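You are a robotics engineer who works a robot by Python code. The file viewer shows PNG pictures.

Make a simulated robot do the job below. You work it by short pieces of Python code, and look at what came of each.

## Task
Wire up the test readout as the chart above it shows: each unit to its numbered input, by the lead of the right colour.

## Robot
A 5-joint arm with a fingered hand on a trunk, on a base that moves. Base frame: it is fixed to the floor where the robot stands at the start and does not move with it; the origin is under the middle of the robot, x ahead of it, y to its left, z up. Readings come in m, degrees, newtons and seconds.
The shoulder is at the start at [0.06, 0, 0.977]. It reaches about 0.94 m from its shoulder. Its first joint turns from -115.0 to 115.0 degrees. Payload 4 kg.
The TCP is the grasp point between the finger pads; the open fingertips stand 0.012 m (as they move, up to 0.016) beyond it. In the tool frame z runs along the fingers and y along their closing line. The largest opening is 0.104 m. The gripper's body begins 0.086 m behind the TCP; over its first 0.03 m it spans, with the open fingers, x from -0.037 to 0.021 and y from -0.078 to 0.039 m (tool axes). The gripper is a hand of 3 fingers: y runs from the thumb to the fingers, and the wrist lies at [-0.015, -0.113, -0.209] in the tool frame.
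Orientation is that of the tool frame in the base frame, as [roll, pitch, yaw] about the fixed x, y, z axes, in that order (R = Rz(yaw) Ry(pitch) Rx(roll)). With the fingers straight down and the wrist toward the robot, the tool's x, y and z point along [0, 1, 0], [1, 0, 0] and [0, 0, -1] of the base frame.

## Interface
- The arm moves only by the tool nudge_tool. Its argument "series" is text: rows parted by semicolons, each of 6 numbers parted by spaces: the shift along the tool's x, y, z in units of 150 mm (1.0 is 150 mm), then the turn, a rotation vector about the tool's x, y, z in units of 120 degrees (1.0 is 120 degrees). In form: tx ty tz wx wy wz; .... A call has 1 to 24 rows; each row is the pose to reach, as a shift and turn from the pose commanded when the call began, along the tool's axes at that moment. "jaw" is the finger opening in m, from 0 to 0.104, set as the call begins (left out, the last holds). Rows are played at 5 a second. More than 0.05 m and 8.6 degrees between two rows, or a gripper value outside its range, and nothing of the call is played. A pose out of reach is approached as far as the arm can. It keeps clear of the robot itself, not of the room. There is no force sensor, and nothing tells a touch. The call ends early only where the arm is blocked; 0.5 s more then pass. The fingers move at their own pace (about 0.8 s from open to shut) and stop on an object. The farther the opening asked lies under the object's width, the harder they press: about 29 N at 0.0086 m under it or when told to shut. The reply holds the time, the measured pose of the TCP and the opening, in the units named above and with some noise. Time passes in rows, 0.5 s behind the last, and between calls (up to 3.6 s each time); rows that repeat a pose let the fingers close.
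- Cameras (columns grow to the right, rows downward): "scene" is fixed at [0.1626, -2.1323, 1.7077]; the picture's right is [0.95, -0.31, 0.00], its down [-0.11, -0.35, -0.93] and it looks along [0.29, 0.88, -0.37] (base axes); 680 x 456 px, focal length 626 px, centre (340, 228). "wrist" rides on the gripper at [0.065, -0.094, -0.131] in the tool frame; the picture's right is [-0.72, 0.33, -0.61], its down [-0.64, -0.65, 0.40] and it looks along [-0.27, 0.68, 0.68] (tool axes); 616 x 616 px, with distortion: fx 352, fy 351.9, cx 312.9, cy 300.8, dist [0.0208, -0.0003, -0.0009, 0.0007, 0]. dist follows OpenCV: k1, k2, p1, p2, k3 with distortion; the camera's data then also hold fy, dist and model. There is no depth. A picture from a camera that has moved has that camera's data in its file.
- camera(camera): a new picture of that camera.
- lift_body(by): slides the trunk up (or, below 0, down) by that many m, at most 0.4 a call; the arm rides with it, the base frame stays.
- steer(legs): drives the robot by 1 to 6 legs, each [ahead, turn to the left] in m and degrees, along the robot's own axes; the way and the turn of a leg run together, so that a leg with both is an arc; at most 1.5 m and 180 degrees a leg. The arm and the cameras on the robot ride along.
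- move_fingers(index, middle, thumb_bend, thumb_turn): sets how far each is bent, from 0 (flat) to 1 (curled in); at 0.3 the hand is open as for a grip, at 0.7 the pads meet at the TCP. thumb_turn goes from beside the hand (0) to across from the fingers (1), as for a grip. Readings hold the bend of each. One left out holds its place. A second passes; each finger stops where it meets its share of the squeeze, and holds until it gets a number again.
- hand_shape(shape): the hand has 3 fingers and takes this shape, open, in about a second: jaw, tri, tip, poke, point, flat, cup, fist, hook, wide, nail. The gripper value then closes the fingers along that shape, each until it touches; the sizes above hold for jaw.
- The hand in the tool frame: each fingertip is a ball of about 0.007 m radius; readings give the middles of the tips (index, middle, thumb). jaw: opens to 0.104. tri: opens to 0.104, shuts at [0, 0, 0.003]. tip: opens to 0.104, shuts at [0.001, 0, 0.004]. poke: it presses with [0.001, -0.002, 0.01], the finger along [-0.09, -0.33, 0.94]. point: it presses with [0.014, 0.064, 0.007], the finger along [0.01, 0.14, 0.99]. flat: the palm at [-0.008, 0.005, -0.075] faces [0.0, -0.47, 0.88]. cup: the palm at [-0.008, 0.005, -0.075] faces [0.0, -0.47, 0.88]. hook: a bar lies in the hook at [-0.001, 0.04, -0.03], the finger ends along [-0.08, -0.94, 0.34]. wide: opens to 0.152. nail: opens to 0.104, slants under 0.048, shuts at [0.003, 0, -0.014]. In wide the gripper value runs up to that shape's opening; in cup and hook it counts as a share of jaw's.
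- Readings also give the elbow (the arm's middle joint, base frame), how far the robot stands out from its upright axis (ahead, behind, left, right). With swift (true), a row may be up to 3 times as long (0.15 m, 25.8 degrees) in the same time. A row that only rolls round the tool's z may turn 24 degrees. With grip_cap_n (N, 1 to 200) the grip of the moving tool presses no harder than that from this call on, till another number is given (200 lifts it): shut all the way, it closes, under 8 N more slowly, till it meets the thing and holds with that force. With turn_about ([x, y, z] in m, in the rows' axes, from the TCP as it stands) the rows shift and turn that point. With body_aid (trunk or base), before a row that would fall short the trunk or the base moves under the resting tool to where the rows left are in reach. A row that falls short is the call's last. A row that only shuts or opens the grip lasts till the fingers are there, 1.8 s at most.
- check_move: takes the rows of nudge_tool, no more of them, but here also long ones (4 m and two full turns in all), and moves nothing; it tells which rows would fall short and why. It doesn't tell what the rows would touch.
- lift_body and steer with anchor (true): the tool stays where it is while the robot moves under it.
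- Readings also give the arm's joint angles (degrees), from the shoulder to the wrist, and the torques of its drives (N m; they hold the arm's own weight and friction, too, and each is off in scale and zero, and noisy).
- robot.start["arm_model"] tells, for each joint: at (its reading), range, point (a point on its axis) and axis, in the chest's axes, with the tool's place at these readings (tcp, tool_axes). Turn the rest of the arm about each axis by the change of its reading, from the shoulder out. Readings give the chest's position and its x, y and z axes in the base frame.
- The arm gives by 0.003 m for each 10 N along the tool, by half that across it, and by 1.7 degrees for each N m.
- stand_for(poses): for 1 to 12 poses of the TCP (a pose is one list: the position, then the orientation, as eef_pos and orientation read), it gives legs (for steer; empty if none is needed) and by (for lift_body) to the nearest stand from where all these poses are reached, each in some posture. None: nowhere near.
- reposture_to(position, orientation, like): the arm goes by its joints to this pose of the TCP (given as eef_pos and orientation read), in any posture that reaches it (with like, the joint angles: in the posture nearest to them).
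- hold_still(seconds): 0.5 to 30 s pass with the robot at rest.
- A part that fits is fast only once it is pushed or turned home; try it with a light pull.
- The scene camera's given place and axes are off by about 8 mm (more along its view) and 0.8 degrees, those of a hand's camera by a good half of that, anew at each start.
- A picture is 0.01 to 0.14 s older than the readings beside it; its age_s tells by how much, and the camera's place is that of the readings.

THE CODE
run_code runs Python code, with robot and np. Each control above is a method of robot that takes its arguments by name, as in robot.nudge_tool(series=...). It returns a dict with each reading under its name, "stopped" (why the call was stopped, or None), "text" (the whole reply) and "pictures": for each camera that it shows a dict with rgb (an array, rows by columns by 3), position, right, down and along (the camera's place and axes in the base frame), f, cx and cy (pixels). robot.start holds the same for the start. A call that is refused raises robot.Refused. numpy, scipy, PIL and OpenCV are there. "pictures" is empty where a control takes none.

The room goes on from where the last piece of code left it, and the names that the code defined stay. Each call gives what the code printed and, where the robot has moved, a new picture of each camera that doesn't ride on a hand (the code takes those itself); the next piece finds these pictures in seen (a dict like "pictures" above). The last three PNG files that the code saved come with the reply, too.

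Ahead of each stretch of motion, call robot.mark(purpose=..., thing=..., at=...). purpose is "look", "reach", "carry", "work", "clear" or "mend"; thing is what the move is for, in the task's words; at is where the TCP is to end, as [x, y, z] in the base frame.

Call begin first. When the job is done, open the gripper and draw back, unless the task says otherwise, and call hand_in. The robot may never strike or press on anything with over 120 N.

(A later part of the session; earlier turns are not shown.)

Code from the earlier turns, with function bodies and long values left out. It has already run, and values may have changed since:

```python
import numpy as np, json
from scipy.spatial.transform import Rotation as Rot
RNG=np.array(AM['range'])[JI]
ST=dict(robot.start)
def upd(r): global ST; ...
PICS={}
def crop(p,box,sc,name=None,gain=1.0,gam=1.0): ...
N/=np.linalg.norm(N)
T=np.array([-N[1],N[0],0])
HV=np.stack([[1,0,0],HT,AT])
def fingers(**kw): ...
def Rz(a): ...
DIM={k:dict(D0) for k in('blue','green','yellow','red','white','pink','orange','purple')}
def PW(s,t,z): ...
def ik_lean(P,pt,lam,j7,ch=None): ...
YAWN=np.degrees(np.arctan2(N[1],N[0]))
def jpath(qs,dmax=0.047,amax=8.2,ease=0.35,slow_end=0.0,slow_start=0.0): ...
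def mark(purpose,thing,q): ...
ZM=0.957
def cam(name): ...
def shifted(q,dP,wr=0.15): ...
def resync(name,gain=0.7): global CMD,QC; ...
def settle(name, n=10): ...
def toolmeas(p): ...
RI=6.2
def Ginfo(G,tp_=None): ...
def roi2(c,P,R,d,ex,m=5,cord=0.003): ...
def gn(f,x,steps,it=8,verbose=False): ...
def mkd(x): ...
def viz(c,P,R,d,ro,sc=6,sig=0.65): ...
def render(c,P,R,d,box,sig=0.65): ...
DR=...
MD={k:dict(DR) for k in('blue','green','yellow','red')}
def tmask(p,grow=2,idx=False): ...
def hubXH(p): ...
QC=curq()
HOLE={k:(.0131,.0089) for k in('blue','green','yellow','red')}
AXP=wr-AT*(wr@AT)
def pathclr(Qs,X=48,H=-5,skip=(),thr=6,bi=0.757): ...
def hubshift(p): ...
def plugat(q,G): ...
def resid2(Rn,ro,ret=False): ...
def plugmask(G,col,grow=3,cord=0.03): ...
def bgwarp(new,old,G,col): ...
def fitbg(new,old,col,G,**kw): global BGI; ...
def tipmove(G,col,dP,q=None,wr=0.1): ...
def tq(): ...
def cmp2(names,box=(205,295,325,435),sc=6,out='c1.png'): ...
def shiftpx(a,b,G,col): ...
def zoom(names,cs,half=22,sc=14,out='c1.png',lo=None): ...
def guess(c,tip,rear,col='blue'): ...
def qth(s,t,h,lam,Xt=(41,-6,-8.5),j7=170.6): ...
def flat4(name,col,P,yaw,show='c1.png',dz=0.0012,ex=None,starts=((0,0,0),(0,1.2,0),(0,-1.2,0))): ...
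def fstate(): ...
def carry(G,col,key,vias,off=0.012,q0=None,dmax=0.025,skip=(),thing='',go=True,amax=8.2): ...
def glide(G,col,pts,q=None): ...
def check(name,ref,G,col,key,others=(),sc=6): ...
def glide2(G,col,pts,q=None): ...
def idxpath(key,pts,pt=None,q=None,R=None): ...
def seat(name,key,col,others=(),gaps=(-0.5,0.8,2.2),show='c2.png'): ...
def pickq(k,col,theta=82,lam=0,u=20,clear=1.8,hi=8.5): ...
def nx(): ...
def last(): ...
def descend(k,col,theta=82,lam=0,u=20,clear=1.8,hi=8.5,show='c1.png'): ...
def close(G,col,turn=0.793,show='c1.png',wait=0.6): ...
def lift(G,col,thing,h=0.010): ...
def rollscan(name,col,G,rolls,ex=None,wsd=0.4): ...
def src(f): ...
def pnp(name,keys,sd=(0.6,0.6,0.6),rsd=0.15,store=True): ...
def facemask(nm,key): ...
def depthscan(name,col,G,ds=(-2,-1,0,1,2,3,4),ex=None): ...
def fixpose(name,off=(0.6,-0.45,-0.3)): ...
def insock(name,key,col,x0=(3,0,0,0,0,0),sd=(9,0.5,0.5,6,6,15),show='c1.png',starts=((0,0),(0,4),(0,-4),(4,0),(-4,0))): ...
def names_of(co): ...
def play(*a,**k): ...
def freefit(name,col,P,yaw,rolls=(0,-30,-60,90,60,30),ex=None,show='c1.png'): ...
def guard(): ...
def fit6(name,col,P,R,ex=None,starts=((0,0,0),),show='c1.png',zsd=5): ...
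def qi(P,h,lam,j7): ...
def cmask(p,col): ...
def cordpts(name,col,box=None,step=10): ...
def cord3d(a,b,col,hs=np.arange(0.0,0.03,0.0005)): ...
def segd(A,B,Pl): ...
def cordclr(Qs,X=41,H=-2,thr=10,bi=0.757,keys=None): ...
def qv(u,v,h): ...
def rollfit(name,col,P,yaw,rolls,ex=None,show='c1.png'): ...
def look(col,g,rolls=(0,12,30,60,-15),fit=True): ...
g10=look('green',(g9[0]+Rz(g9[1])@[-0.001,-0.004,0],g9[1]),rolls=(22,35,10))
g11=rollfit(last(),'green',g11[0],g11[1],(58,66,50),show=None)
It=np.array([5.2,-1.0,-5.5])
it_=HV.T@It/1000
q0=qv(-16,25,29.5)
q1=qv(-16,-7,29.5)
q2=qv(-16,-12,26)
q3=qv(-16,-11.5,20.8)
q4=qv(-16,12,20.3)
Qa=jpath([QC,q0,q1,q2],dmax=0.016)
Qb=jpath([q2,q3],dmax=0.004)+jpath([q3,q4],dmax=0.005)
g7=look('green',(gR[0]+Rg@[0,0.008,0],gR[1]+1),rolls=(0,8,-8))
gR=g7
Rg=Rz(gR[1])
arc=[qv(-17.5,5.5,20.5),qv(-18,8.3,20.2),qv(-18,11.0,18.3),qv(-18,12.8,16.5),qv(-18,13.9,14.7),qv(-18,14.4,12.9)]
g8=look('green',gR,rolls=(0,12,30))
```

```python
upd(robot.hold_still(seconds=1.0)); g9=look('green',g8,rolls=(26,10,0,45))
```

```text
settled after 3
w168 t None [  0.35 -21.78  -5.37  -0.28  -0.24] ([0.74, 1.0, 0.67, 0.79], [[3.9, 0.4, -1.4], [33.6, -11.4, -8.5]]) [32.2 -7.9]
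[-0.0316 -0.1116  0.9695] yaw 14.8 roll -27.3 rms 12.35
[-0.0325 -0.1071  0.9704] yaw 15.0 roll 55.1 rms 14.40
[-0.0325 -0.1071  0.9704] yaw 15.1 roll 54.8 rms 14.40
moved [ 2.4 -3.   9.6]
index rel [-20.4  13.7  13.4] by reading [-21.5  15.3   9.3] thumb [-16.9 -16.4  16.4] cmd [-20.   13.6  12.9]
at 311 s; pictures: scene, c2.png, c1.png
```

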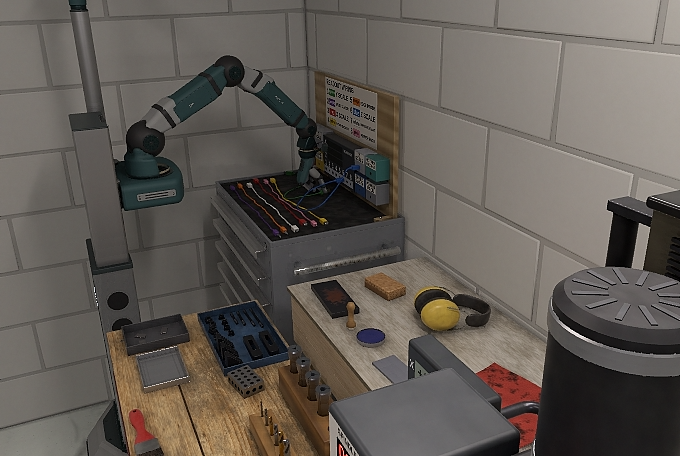

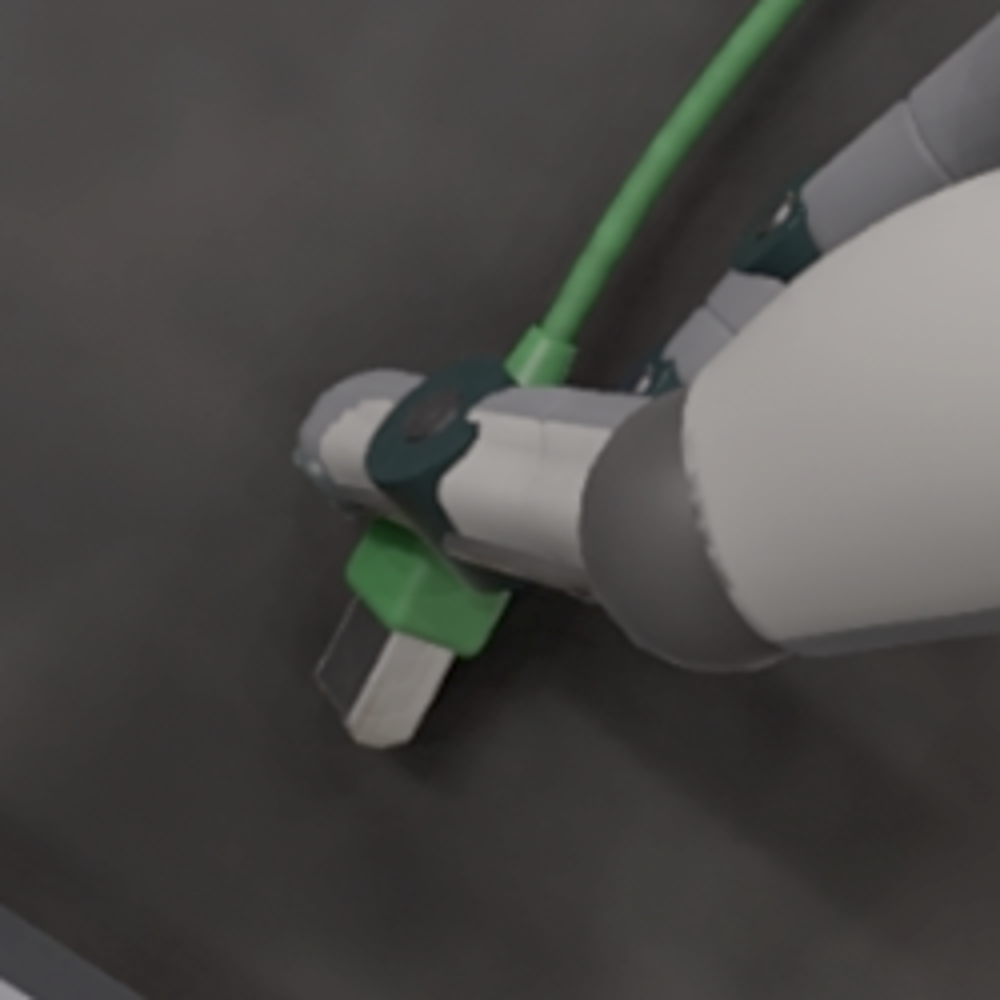

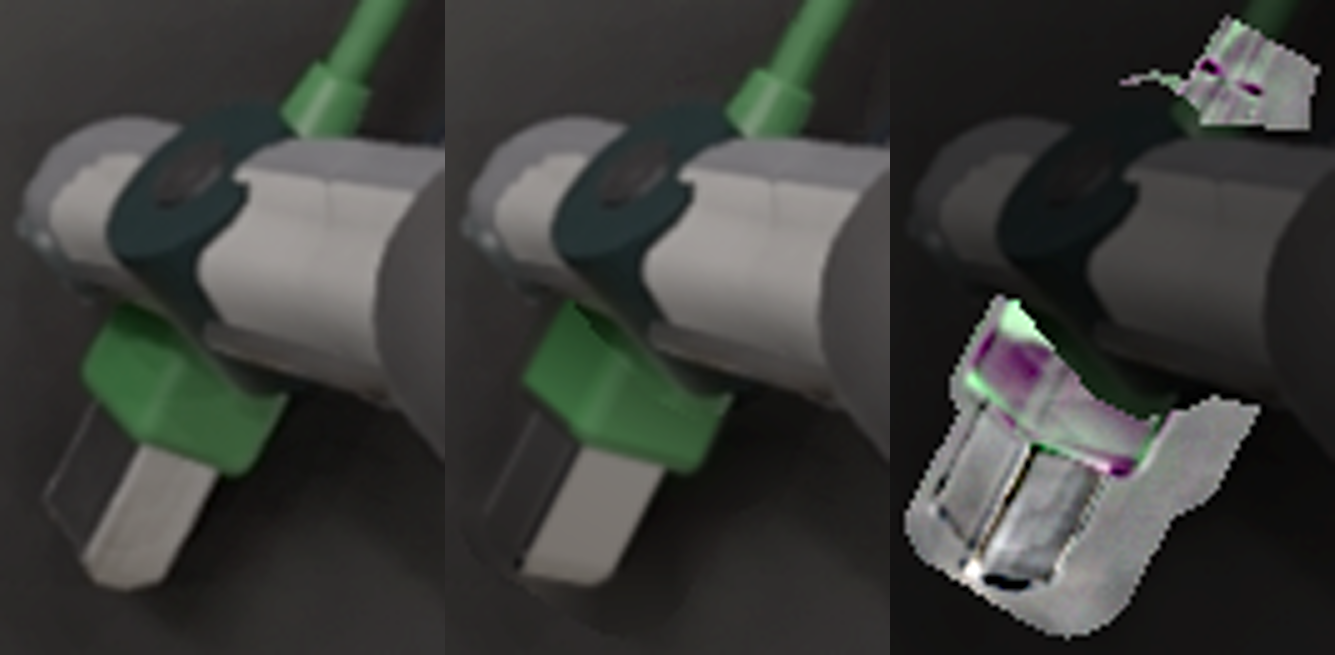

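```python
g9=look('green',(g9[0],g9[1]),rolls=(72,85,60))
for pt_,lam_,j_ in (((-0.30,-0.14,1.04),0,-100),((-0.36,-0.24,1.04),0,-70),((-0.38,-0.26,1.04),-10,-70),((-0.40,-0.22,1.04),-15,-50)):
    q,e=ik_lean(PW(*pt_),it_,lam_,j_); print(pt_,q.round(1),round(e,2),pathclr([q],30,-6,thr=20))
```

```text
settled after 4
w169 t None [  0.35 -21.78  -5.37  -0.28  -0.24] ([0.74, 1.0, 0.67, 0.79], [[3.9, 0.4, -1.4], [33.6, -11.4, -8.5]]) [32.1 -7.9]
[-0.0322 -0.1115  0.9698] yaw 15.2 roll 80.6 rms 11.51
[-0.0322 -0.1116  0.9698] yaw 15.0 roll 79.9 rms 11.52
[-0.0322 -0.1116  0.9698] yaw 15.1 roll 79.9 rms 11.52
moved [-0.5  0.2  9.9]
index rel [-19.8  13.6  13.4] by reading [-20.8  15.2   9.3] thumb [-16.5 -16.5  16.4] cmd [-19.3  13.6  12.9]
(-0.3, -0.14, 1.04) [ -13.3   20.6  128.7   30.7 -100. ] 0.0 []
(-0.36, -0.24, 1.04) [  5.8  16.3 136.   27.7 -70. ] 0.0 []
(-0.38, -0.26, 1.04) [ 10.2  20.5 131.4  38.1 -70. ] 0.0 []
(-0.4, -0.22, 1.04) [  5.   21.8 131.6  41.5 -50. ] 0.0 []
at 311 s; pictures: c2.png, c1.png
```

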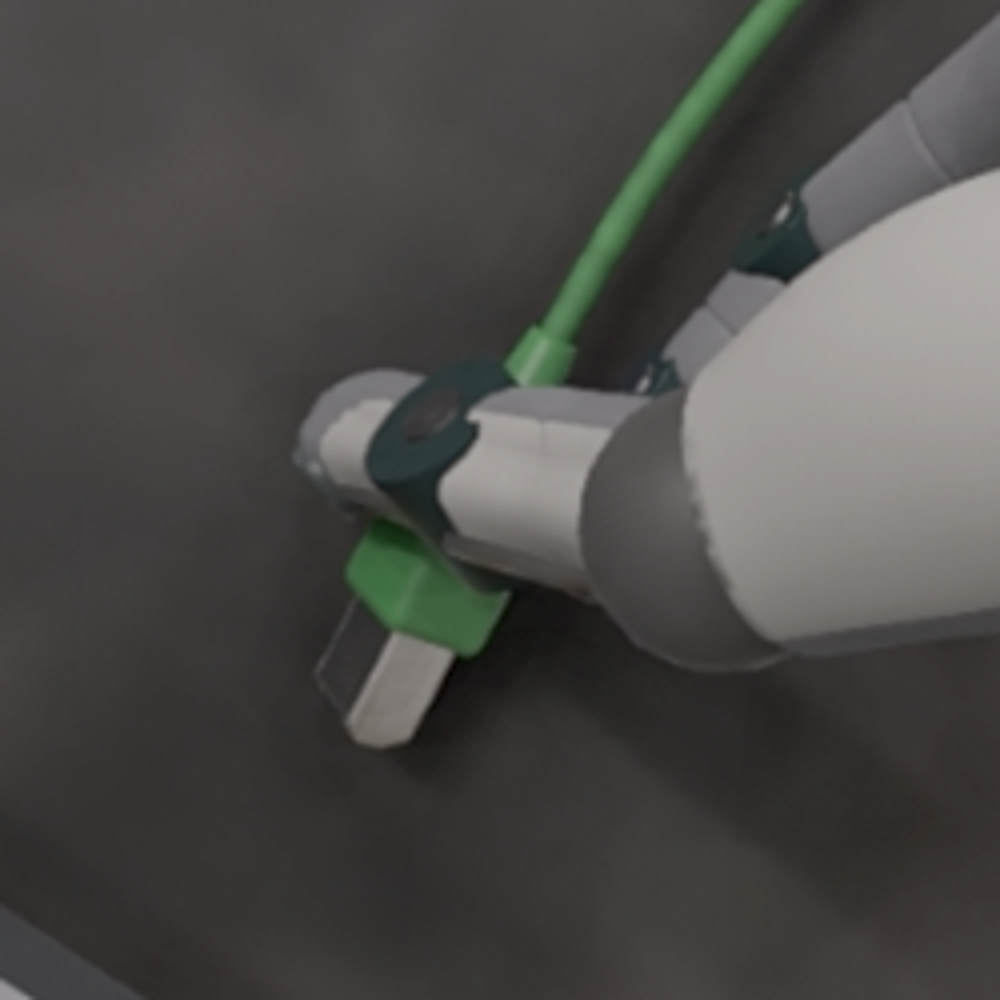

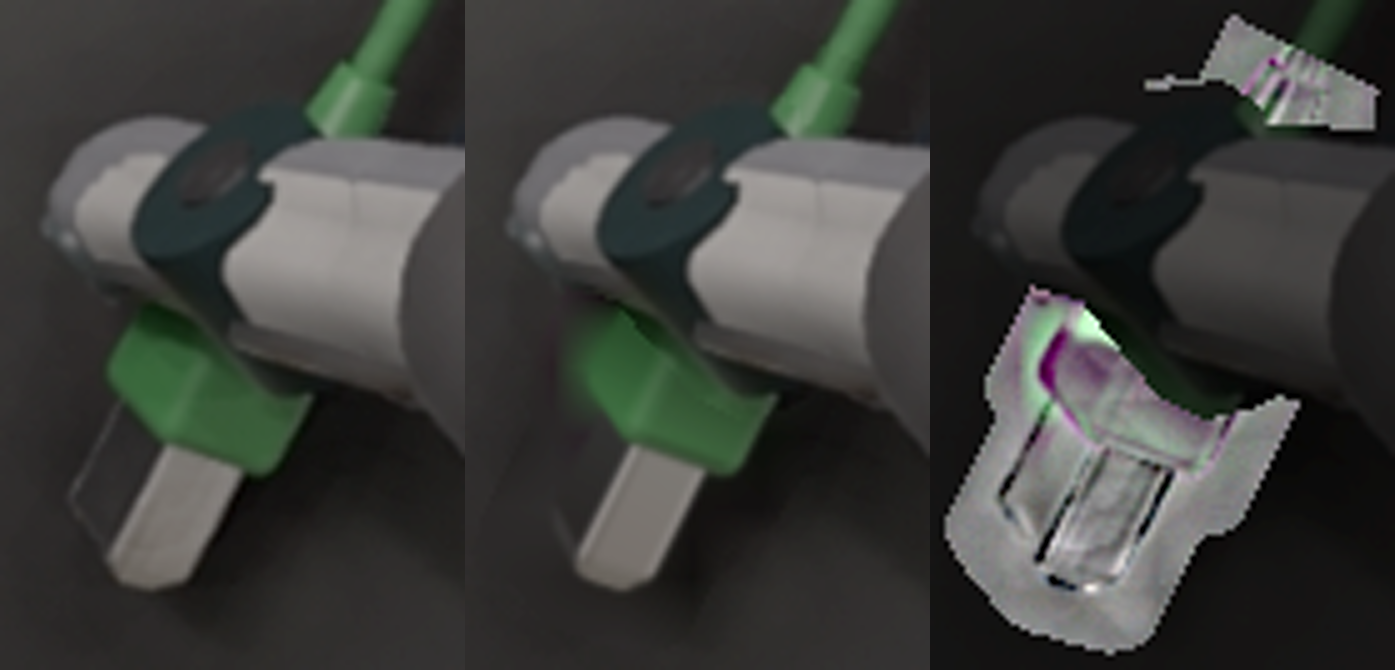

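```python
import types
fs=[k for k,v in globals().items() if isinstance(v,types.FunctionType)]
from PIL import Image
r=robot.camera(camera='scene'); im=r['pictures']['scene']['rgb']; Image.fromarray(im).resize((1360,912),Image.LANCZOS).save('a1.png')
r=robot.camera(camera='wrist'); im=r['pictures']['wrist']['rgb']; Image.fromarray(im).resize((1232,1232),Image.LANCZOS).save('a2.png')
print(ST.keys()); print({k:v for k,v in ST.items() if k not in('pictures','text')})
print(MD, DIM, HOLE, DR)
```

```text
dict_keys(['stopped', 'text', 'time_s', 'eef_pos', 'orientation', 'finger_gap', 'shape', 'bend', 'fingertips', 'joint angles', 'joint torques', 'elbow', 'trunk travel left (down, up)', 'robot x, y, heading', 'stands out', 'chest position', 'chest axes', 'pictures'])
{'stopped': None, 'time_s': 310.8, 'eef_pos': [0.7526, -0.0183, 0.9683], 'orientation': [-142.8, 0.0, -82.4], 'finger_gap': 0.0179, 'shape': 'fingers', 'bend': [0.74, 1.0, 0.67, 0.79], 'fingertips': [[0.0039, -0.0005, -0.0014], [-0.0101, -0.0074, -0.0573], [0.0336, -0.0142, 0.0001]], 'joint angles': [-9.9, 52.6, 0.0, 82.3, 0.0, 44.9, -171.4], 'joint torques': [0.35, -21.78, -1.22, -5.37, -0.11, -0.28, -0.24], 'elbow': [0.4489, -0.0831, 1.4284], 'trunk travel left (down, up)': [-0.764, 0.226], 'robot x, y, heading': [0.1106, -0.1699, 6.7], 'stands out': [0.68, 0.286, 0.326, 0.326], 'chest position': [0.1072, -0.1723, 1.2508], 'chest axes': [[0.994, 0.109, -0.0001], [-0.109, 0.994, -0.0001], [0.0, 0.0001, 1.0]]}
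{'blue': {'L': 0.0282, 'W': 0.01615, 'H': 0.0121, 'Ln': 0.0128, 'Wn': 0.01225, 'Hn': 0.0075, 'rr': 0.00185, 'rn': 0.001, 'lt': 0.00185, 'tp': 0.0009, 'bv': 0.0004, 'Lb': 0.0088, 'rb0': 0.00408, 'rb1': 0.0031, 'rc': 0.0023, 'ch': 0.0012}, 'green': {'L': 0.0282, 'W': 0.01615, 'H': 0.0121, 'Ln': 0.0128, 'Wn': 0.01225, 'Hn': 0.0075, 'rr': 0.00185, 'rn': 0.001, 'lt': 0.00185, 'tp': 0.0009, 'bv': 0.0004, 'Lb': 0.0088, 'rb0': 0.00408, 'rb1': 0.0031, 'rc': 0.0023, 'ch': 0.0012}, 'yellow': {'L': 0.0282, 'W': 0.01615, 'H': 0.0121, 'Ln': 0.0128, 'Wn': 0.01225, 'Hn': 0.0075, 'rr': 0.00185, 'rn': 0.001, 'lt': 0.00185, 'tp': 0.0009, 'bv': 0.0004, 'Lb': 0.0088, 'rb0': 0.00408, 'rb1': 0.0031, 'rc': 0.0023, 'ch': 0.0012}, 'red': {'L': 0.0282, 'W': 0.01615, 'H': 0.0121, 'Ln': 0.0128, 'Wn': 0.01225, 'Hn': 0.0075, 'rr': 0.00185, 'rn': 0.001, 'lt': 0.00185, 'tp': 0.0009, 'bv': 0.0004, 'Lb': 0.0088, 'rb0': 0.00408, 'rb1': 0.0031, 'rc': 0.0023, 'ch': 0.0012}} {'blue': {'L': 0.0282, 'W': 0.0161, 'H': 0.012, 'Ln': 0.013, 'Wn': 0.0121, 'Hn': 0.008, 'Lb': 0.0085, 'rb0': 0.0042, 'rb1': 0.0027, 'ch': 0.0012, 'lt': 0.0018, 'tp': 0.0008, 'rr': 0.002, 'rn': 0.001, 'rc': 0.002}, 'green': {'L': 0.0282, 'W': 0.0161, 'H': 0.012, 'Ln': 0.013, 'Wn': 0.0121, 'Hn': 0.008, 'Lb': 0.0085, 'rb0': 0.0042, 'rb1': 0.0027, 'ch': 0.0012, 'lt': 0.0018, 'tp': 0.0008, 'rr': 0.002, 'rn': 0.001, 'rc': 0.002}, 'yellow': {'L': 0.0282, 'W': 0.0161, 'H': 0.012, 'Ln': 0.013, 'Wn': 0.0121, 'Hn': 0.008, 'Lb': 0.0085, 'rb0': 0.0042, 'rb1': 0.0027, 'ch': 0.0012, 'lt': 0.0018, 'tp': 0.0008, 'rr': 0.002, 'rn': 0.001, 'rc': 0.002}, 'red': {'L': 0.0282, 'W': 0.0161, 'H': 0.012, 'Ln': 0.013, 'Wn': 0.0121, 'Hn': 0.008, 'Lb': 0.0085, 'rb0': 0.0042, 'rb1': 0.0027, 'ch': 0.0012, 'lt': 0.0018, 'tp': 0.0008, 'rr': 0.002, 'rn': 0.001, 'rc': 0.002},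 'white': {'L': 0.0282, 'W': 0.0161, 'H': 0.012, 'Ln': 0.0095, 'Wn': 0.013, 'Hn': 0.0045, 'Lb': 0.0085, 'rb0': 0.0042, 'rb1': 0.0027, 'ch': 0.0012, 'lt': 0.0018, 'tp': 0.0008, 'rr': 0.002, 'rn': 0.001, 'rc': 0.002}, 'pink': {'L': 0.026, 'W': 0.013, 'H': 0.013, 'Ln': 0.0095, 'Wn': 0.0055, 'Hn': 0.0055, 'Lb': 0.0085, 'rb0': 0.0042, 'rb1': 0.0027, 'round': 1, 'ch': 0.0016, 'lt': 0.002, 'tp': 0.0009, 'rr': 0.002, 'rn': 0.001, 'rc': 0.002}, 'orange': {'L': 0.026, 'W': 0.013, 'H': 0.013, 'Ln': 0.0305, 'Wn': 0.0063, 'Hn': 0.0063, 'Lb': 0.0085, 'rb0': 0.0042, 'rb1': 0.0027, 'round': 1, 'ch': 0.0016, 'lt': 0.002, 'tp': 0.0009, 'rr': 0.002, 'rn': 0.001, 'rc': 0.002}, 'purple': {'L': 0.026, 'W': 0.013, 'H': 0.013, 'Ln': 0.0305, 'Wn': 0.0063, 'Hn': 0.0063, 'Lb': 0.0085, 'rb0': 0.0042, 'rb1': 0.0027, 'round': 1, 'ch': 0.0016, 'lt': 0.002, 'tp': 0.0009, 'rr': 0.002, 'rn': 0.001, 'rc': 0.002}} {'blue': (0.0131, 0.0089), 'green': (0.0131, 0.0089), 'yellow': (0.0131, 0.0089), 'red': (0.0131, 0.0089), 'white': (0.0137, 0.0055), 'pink': (0.0065, 0.0065), 'orange': (0.0073, 0.0073), 'purple': (0.0073, 0.0073)} {'L': 0.0282, 'W': 0.01615, 'H': 0.0121, 'Ln': 0.0128, 'Wn': 0.01225, 'Hn': 0.0075, 'rr': 0.00185, 'rn': 0.001, 'lt': 0.00185, 'tp': 0.0009, 'bv': 0.0004, 'Lb': 0.0088, 'rb0': 0.00408, 'rb1': 0.0031, 'rc': 0.0023, 'ch': 0.0012}
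at 311 s; pictures: a1.png, a2.png
```

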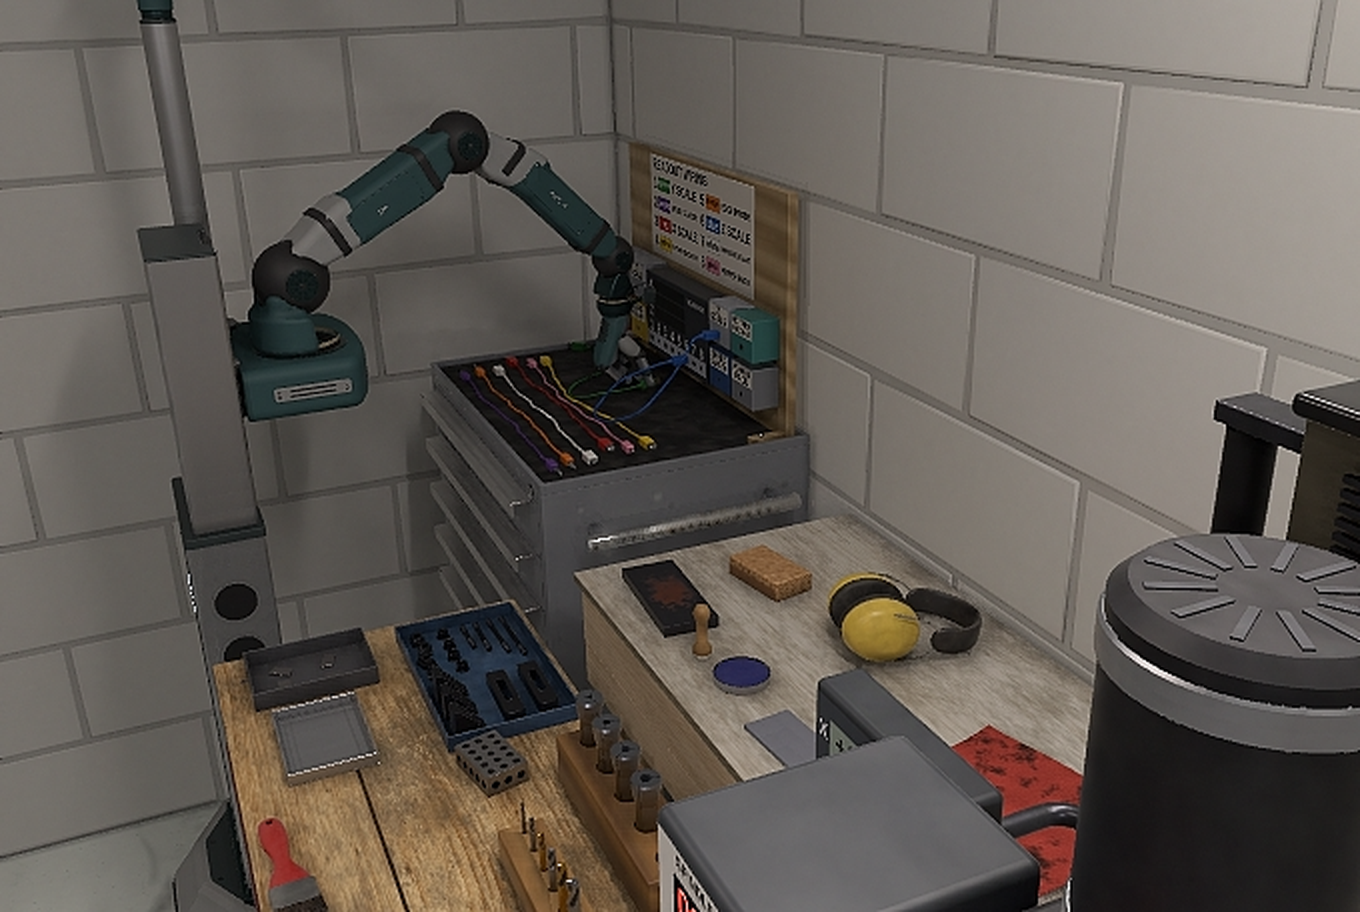

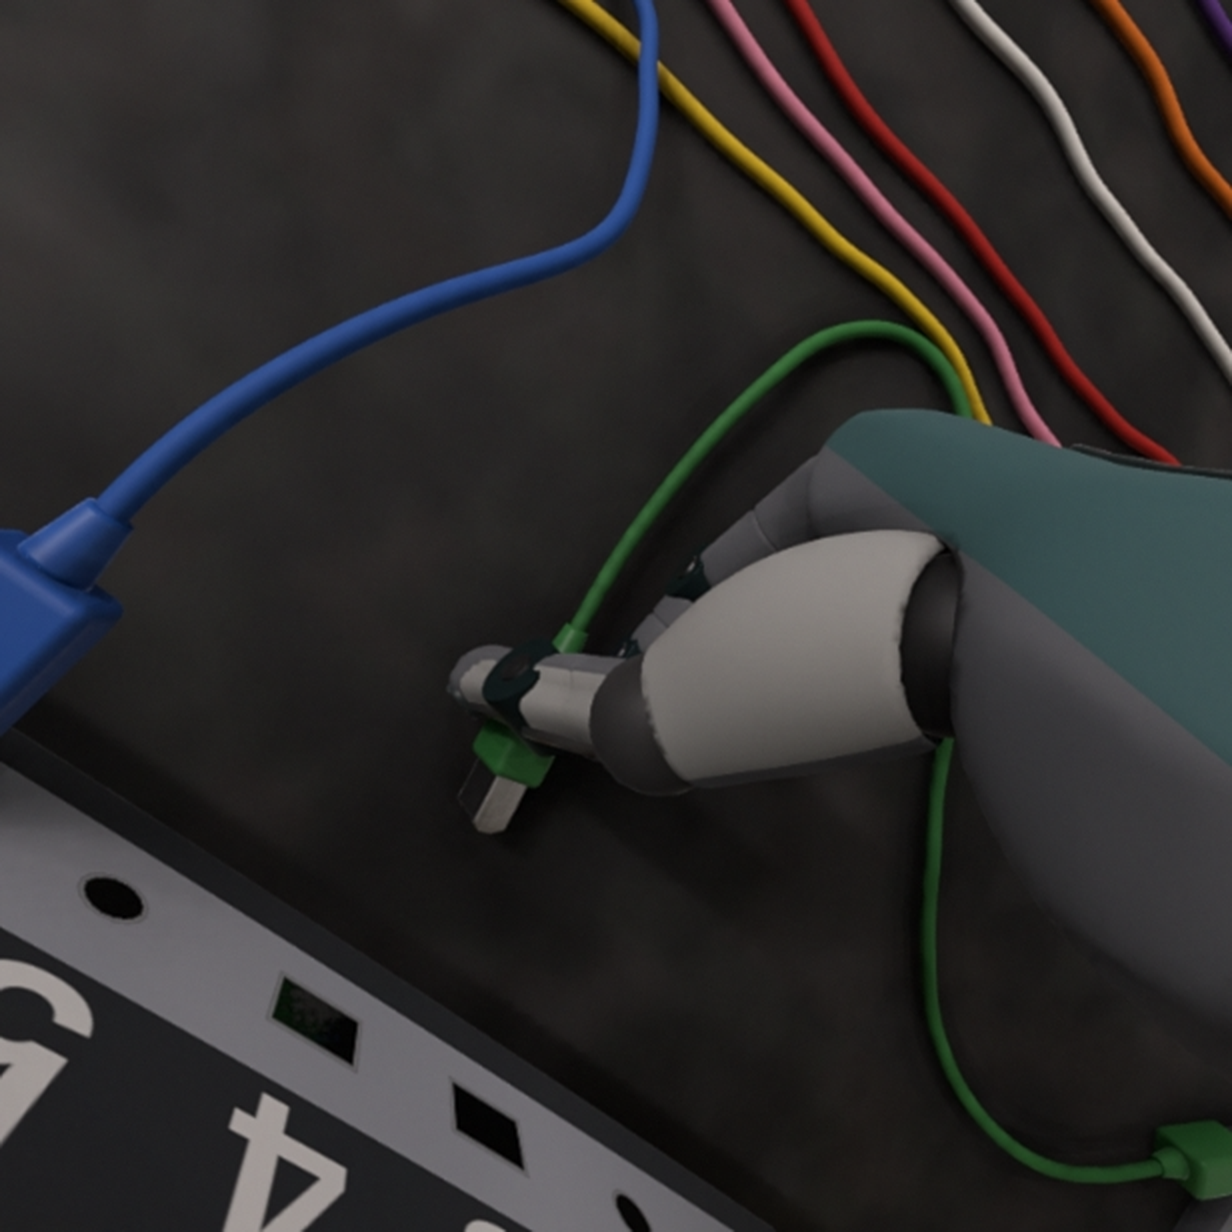

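```python
print(fs)
print(HV, AXP, It, it_, RI, RNG, YAWN, N, T)
print(robot.start['arm_model'])
```

```text
['least_squares', 'ortho', 'Rrpy', 'fk_chest', 'ray', 'proj', 'tri', 'onz', 'camat', 'onplane', 'preview', 'upd', 'curq', 'chest', 'fk', 'meas', 'rows_from', 'brief', 'snap', 'avgsnap', 'crop', 'jpath', 'darkc', 'grid', 'hint', 'pf', 'tips', 'fingers', 'onX', 'sceneX', 'projf', 'cover', 'boxv', 'cyl', 'box_layers', 'hull_layer', 'plug_layers', 'roi', 'resid', 'Rz', 'drawplug', 'fit_dims', 'PW', 'rectify', 'gam', 'fit_hole', 'idx_pts', 'thumb_pts', 'Rhand', 'evalp', 'ik', 'ik_lean', 'pose_pinch', 'rdist', 'fused', 'play', 'mark', 'toolmeas', 'campose', 'holepx', 'fit_mat', 'plugobs', 'run_ba', 'adopt', 'cam', 'rel', 'thumbmask', 'fit_shape', 'cbox', 'hullcov', 'faces_part', 'boxfaces', 'capsmask', 'handmask', 'fit_hand', 'ypr', 'topview', 'ik_plug', 'shifted', 'lows', 'thumb_at', 'box_near', 'seg', 'plan_pick', 'resync', 'colc', 'scam', 'scene', 'flatG', 'hand_caps', 'clearance', 'settle', 'fit_hand2', 'GM', 'locate', 'thumb_num', 'plan_lat', 'tshut', 'thumb_hd', 'plan2', 'capsXY', 'src', 'clr', 'showtips', 'camtool', 'hubshift', 'tmask', 'flat2', 'showG', 'rotG', 'Ginfo', 'gaussian_filter', 'rbox', 'rsec', 'part', 'model', 'render', 'roi2', 'resid2', 'gn', 'flatfit', 'mkd', 'one', 'viz', 'fit3', 'loft', 'ring', 'circ', 'blurM', 'Gnom', 'qsock', 'clrnow', 'hubXH', 'flat3', 'track', 'setch', 'holes', 'align', 'qmove', 'panelmask', 'infit', 'Gin', 'tipsock', 'uhand', 'thpos', 'f', 'axq', 'pathclr', 'emask', 'straddle', 'qplug', 'plugat', 'plugmask', 'bgwarp', 'fitbg', 'tipmove', 'tq', 'cmp2', 'shiftpx', 'zoom', 'guess', 'qth', 'flat4', 'fstate', 'carry', 'glide', 'check', 'glide2', 'idxpath', 'seat', 'pickq', 'nx', 'last', 'descend', 'close', 'lift', 'rollscan', 'pnp',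 'facemask', 'depthscan', 'fixpose', 'insock', 'po', 'names_of', 'v_', 'guard', '_play0', 'freefit', 'fit6', 'qi', 'cmask', 'cordpts', 'cord3d', 'map_coordinates', 'segd', 'cordclr', 'qv', 'rollfit', 'look']
[[ 1.      0.      0.    ]
 [ 0.      0.7986 -0.6018]
 [-0.      0.6018  0.7986]] [-0.015   0.0284 -0.0214] [ 5.2 -1.  -5.5] [ 0.0052 -0.0041 -0.0038] 6.2 [[-112.   112. ]
 [ -18.   155. ]
 [   2.   147. ]
 [-115.   115. ]
 [-171.3  171.3]] 6.210297909832572 [0.9941 0.1082 0.    ] [-0.1082  0.9941  0.    ]
{'at': [67.65, 20.86, 0.0, 26.29, 0.0, 95.86, 0.9], 'range': [[-112.0, 112.0], [-18.0, 155.0], [0.0, 0.0], [2.0, 147.0], [0.0, 0.0], [-115.0, 115.0], [-172.0, 172.0]], 'point': [[0.06, 0.0, -0.0999], [0.06, 0.0, 0.0001], [0.0738, -0.0335, 0.0952], [0.1192, -0.144, 0.3039], [0.1412, -0.1974, 0.4085], [0.2084, -0.3609, 0.5725], [0.2244, -0.3999, 0.5166]], 'axis': [[0.0, 0.0, -1.0], [0.9249, 0.3802, 0.0], [0.0, 0.0, 0.0], [0.9249, 0.3802, 0.0], [0.0, 0.0, 0.0], [0.9249, 0.3802, 0.0], [0.2288, -0.5566, -0.7987]], 'slides': [False, False, False, False, False, False, False], 'tcp': [0.2661, -0.4601, 0.3634], 'tool_axes': [[0.9295, 0.3686, 0.0094], [0.3687, -0.9296, -0.0001], [0.0087, 0.0036, -1.0]]}
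at 311 s; pictures: none, as the robot has not moved
```

```python
qg=shifted(QC,[0,0,-0.003]); mark('mend','green lead, right plug',qg)
fingers(thumb_turn=0.66)
play([qg]); g9=look('green',g9,rolls=(80,90,70))
```

```text
bend [0.75, 1.0, 0.73, 0.74] stopped None gap 0.0217 
 tips tool [[5.1, -5.2, -4.2], [-10.1, -7.4, -57.3], [41.6, -10.4, -2.7]] 
 XHD [[5.1, -1.6, -6.5], [-10.1, 28.6, -50.2], [41.6, -6.7, -8.4]]
t 312.8 rows 1 stopped None | err mm [-0.5 -1.   0.6] deg [ 0.08 -0.14  0.42] | q [  -9.9   53.    82.2   44.6 -171.3] gap 0.0216
settled after 3
w170 t None [  1.14 -23.    -6.46  -0.34  -0.18] ([0.75, 1.0, 0.75, 0.75], [[5.7, -1.7, -6.8], [41.6, -6.7, -8.4]]) [41.3 -4.5]
[-0.0343 -0.1129  0.97  ] yaw 16.7 roll 75.3 rms 11.25
[-0.0343 -0.1129  0.97  ] yaw 16.7 roll 74.8 rms 11.26
[-0.0343 -0.1129  0.9701] yaw 16.6 roll 74.4 rms 11.26
moved [-2.4 -0.8 10.1]
index rel [-16.8  14.6  10.4] by reading [-16.2  14.   11.7] thumb [-21.  -22.   13.2] cmd [-16.6  14.8   9.9]
at 313 s; pictures: scene, c2.png, c1.png
```

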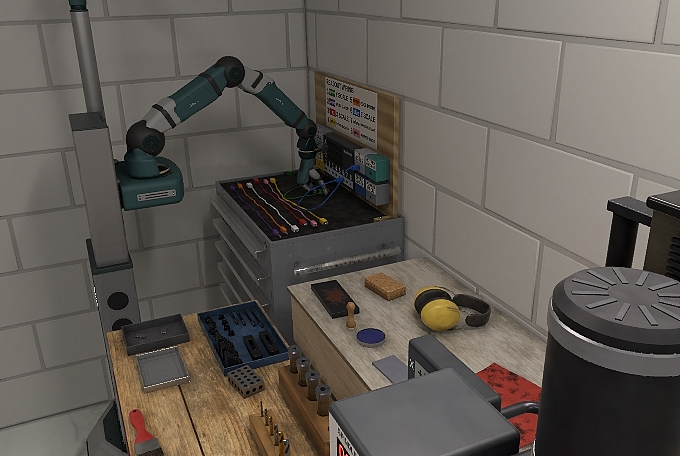

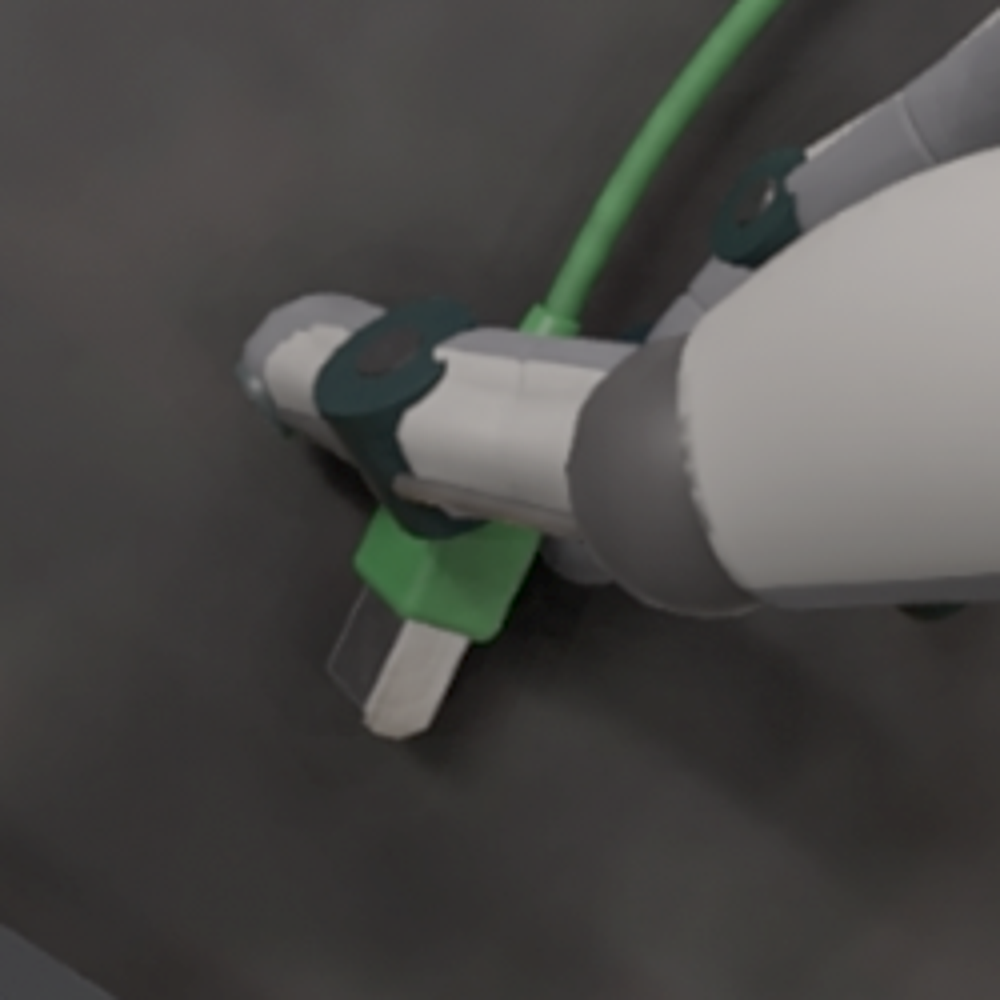

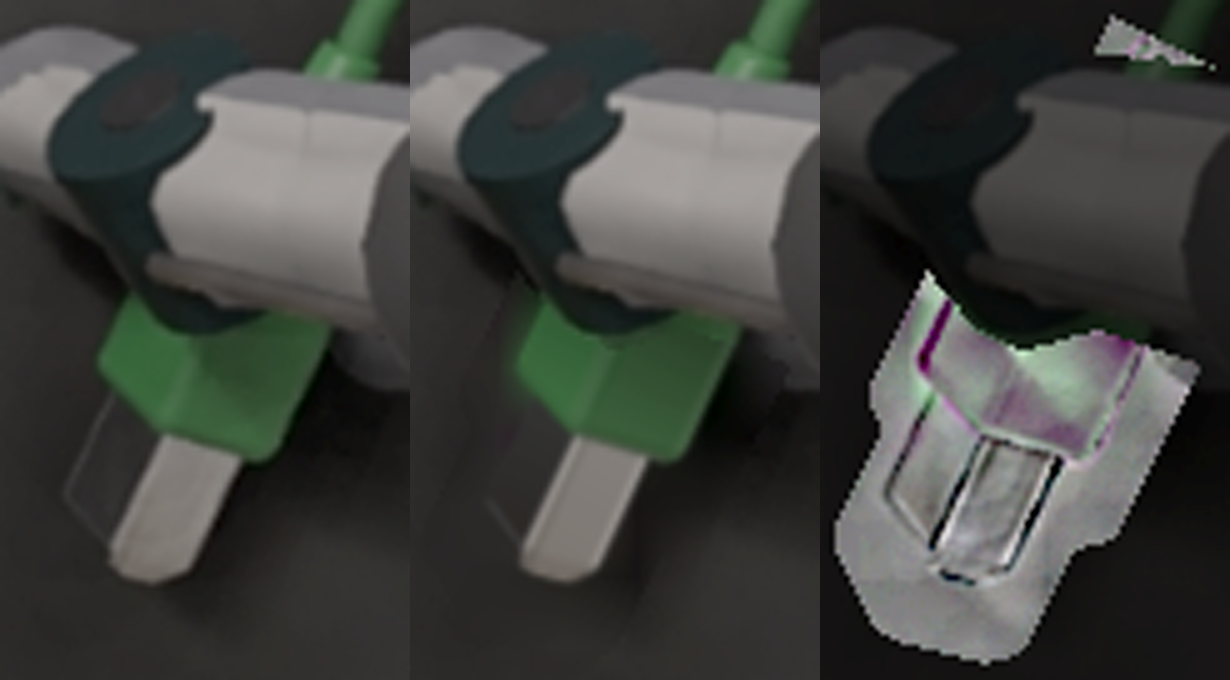

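```python
fingers(thumb_turn=0.832); upd(robot.hold_still(seconds=0.6)); print(fstate(),tq())
n=nx(); p=settle(n); print(hubXH(p)); Pt,Rt=toolmeas(p)
Rg9=Rz(g9[1])@Rot.from_euler('x',88,degrees=True).as_matrix()
Pp,Rp=fit6(n,'green',g9[0],Rg9,starts=((0,0,0),(-8,0,0),(8,0,0)))
G=(Rt.T@(Pp-Pt),Rt.T@Rp); Ginfo(G); crop(p,(150,230,400,480),4,'c2.png',gam=0.65);
```

```text
bend [0.75, 1.0, 0.68, 0.86] stopped None gap 0.0088 
 tips tool [[4.4, -2.6, -2.5], [-10.1, -7.4, -57.3], [27.1, -8.0, -0.9]] 
 XHD [[4.4, -0.6, -3.6], [-10.1, 28.6, -50.2], [27.1, -5.8, -5.5]]
([0.75, 1.0, 0.73, 0.86], [[4.4, -0.6, -3.6], [27.7, -4.5, -4.9]]) [  0.99 -21.61  -5.8   -0.15  -0.2 ]
[26.6 -6.4]
[-0.0359 -0.113   0.9747] h 14.9 [ 5.8 -4.7 83.5] rms 12.61
[-0.0358 -0.1133  0.9753] h 15.4 [ 5.2 -6.6 82.2] rms 12.61
[-0.0359 -0.1131  0.9744] h 14.6 [ 6.  -4.  81.6] rms 12.62
theta 85.5 nose down -4.6 left side down -82.0 front XHD [ 14.8 -19.6  -9.6] index [-18.6  -3.1 -12.4] thumb [-16.4  -4.7  11.2]
at 315 s; pictures: scene, c1.png, c2.png
```

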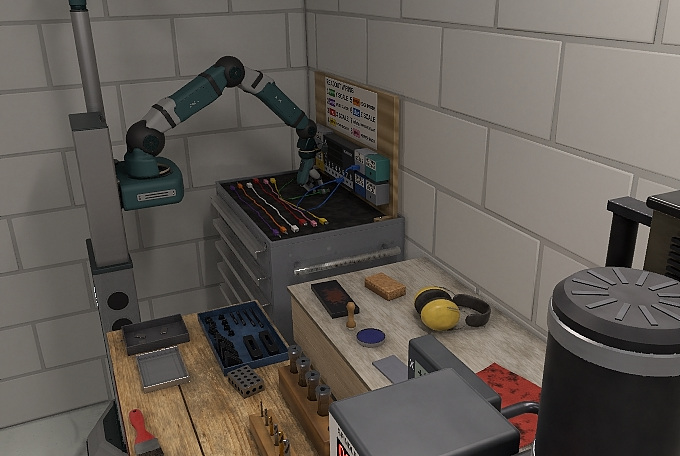

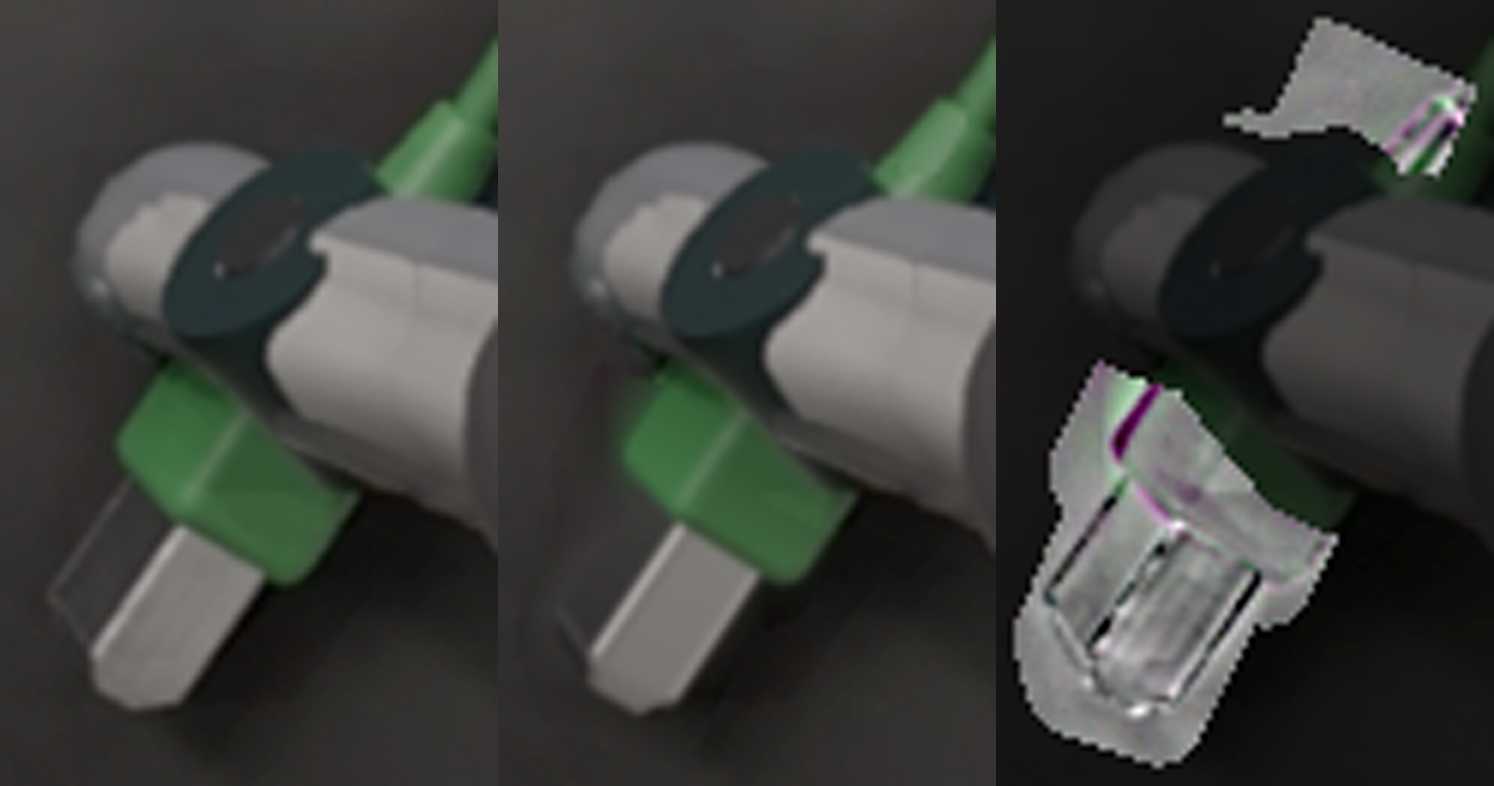

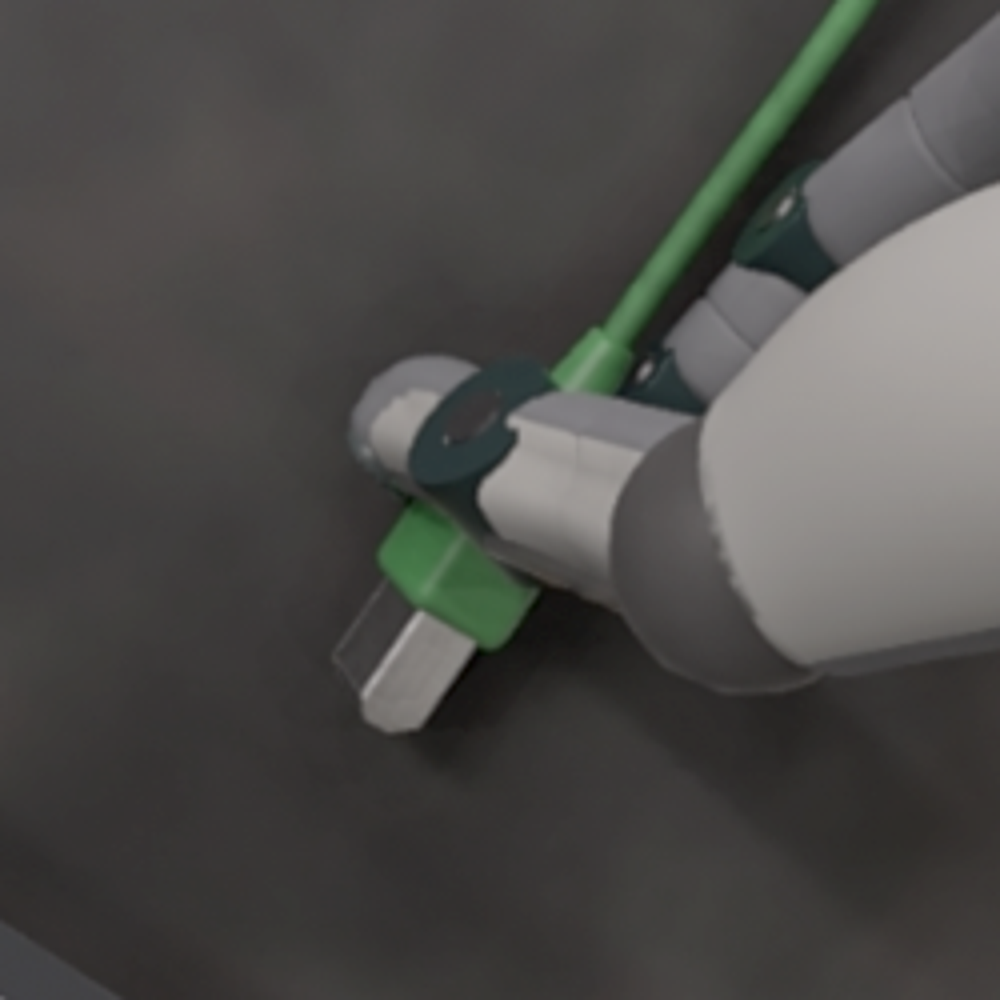

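```python
def dimfit(name,col,P,yaw,roll,dk=('H','W','Hn','Wn','Ln'),show='c1.png',sdz=0.7):
    c=cam(name); ex=tmask(PICS[name],2); D0=MD[col]
    def dd(x): 
        d=dict(D0); d.update({k:round(D0[k]+x[6+i]/1000,6) for i,k in enumerate(dk)}); return d
    def po(x):
        d=dd(x); r=np.radians(x[3]); h=((d['H']-2*d['rr'])*abs(np.cos(r))+(d['W']-2*d['rr'])*abs(np.sin(r)))/2+d['rr']+0.0012+x[4]/1000
        return np.array([x[0]/1000,x[1]/1000,ZM+h]),Rz(x[2])@Rot.from_euler('y',x[5],degrees=True).as_matrix()@Rot.from_euler('x',x[3],degrees=True).as_matrix()
    x=np.r_[P[0]*1000,P[1]*1000,yaw,roll,0,0,np.zeros(len(dk))]; ro=roi2(c,*po(x),dd(x),ex,m=9)
    for sig in (1.2,0.65): x,cost,sd=gn(lambda x:np.r_[resid2(render(c,*po(x),dd(x),ro['box'],sig),ro),x[4]/sdz*40,x[5]/2*40,x[6:]/1.5*40],x,[.2,.2,.6,1.2,.3,.8]+[.25]*len(dk),it=12)
    print(name,'rms %.2f'%np.sqrt(cost/ro['I'].size),'yaw %.1f roll %.1f dz %.1f pitch %.1f'%(x[2]-YAWN,x[3],x[4],x[5]),{k:round(dd(x)[k]*1000,2) for k in dk},sd[6:].round(2))
    if show: Image.fromarray(viz(c,*po(x),dd(x),ro,sc=5)).save(show)
    return x
x_=dimfit('w170','green',g9[0],g9[1],88,show='c1.png')
x_=dimfit('w171','green',g9[0],g9[1]-9,88,show='c2.png')
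x_=dimfit('w169','green',g9[0],g9[1],88,show=None)
```

```text
w170 rms 11.35 yaw 15.8 roll 73.1 dz -0.1 pitch -0.9 {'H': np.float64(13.11), 'W': np.float64(15.88), 'Hn': np.float64(8.77), 'Wn': np.float64(12.28), 'Ln': np.float64(13.01)} [0.16 0.21 0.09 0.26 0.09]
w171 rms 11.94 yaw 6.0 roll 82.3 dz 0.0 pitch -2.4 {'H': np.float64(13.02), 'W': np.float64(17.21), 'Hn': np.float64(9.73), 'Wn': np.float64(11.75), 'Ln': np.float64(13.2)} [0.14 0.33 0.06 0.32 0.12]
w169 rms 12.03 yaw 13.7 roll 74.1 dz 0.1 pitch -0.8 {'H': np.float64(12.86), 'W': np.float64(16.4), 'Hn': np.float64(9.5), 'Wn': np.float64(13.3), 'Ln': np.float64(12.77)} [0.2  0.31 0.07 0.25 0.11]
at 315 s; pictures: c1.png, c2.png
```

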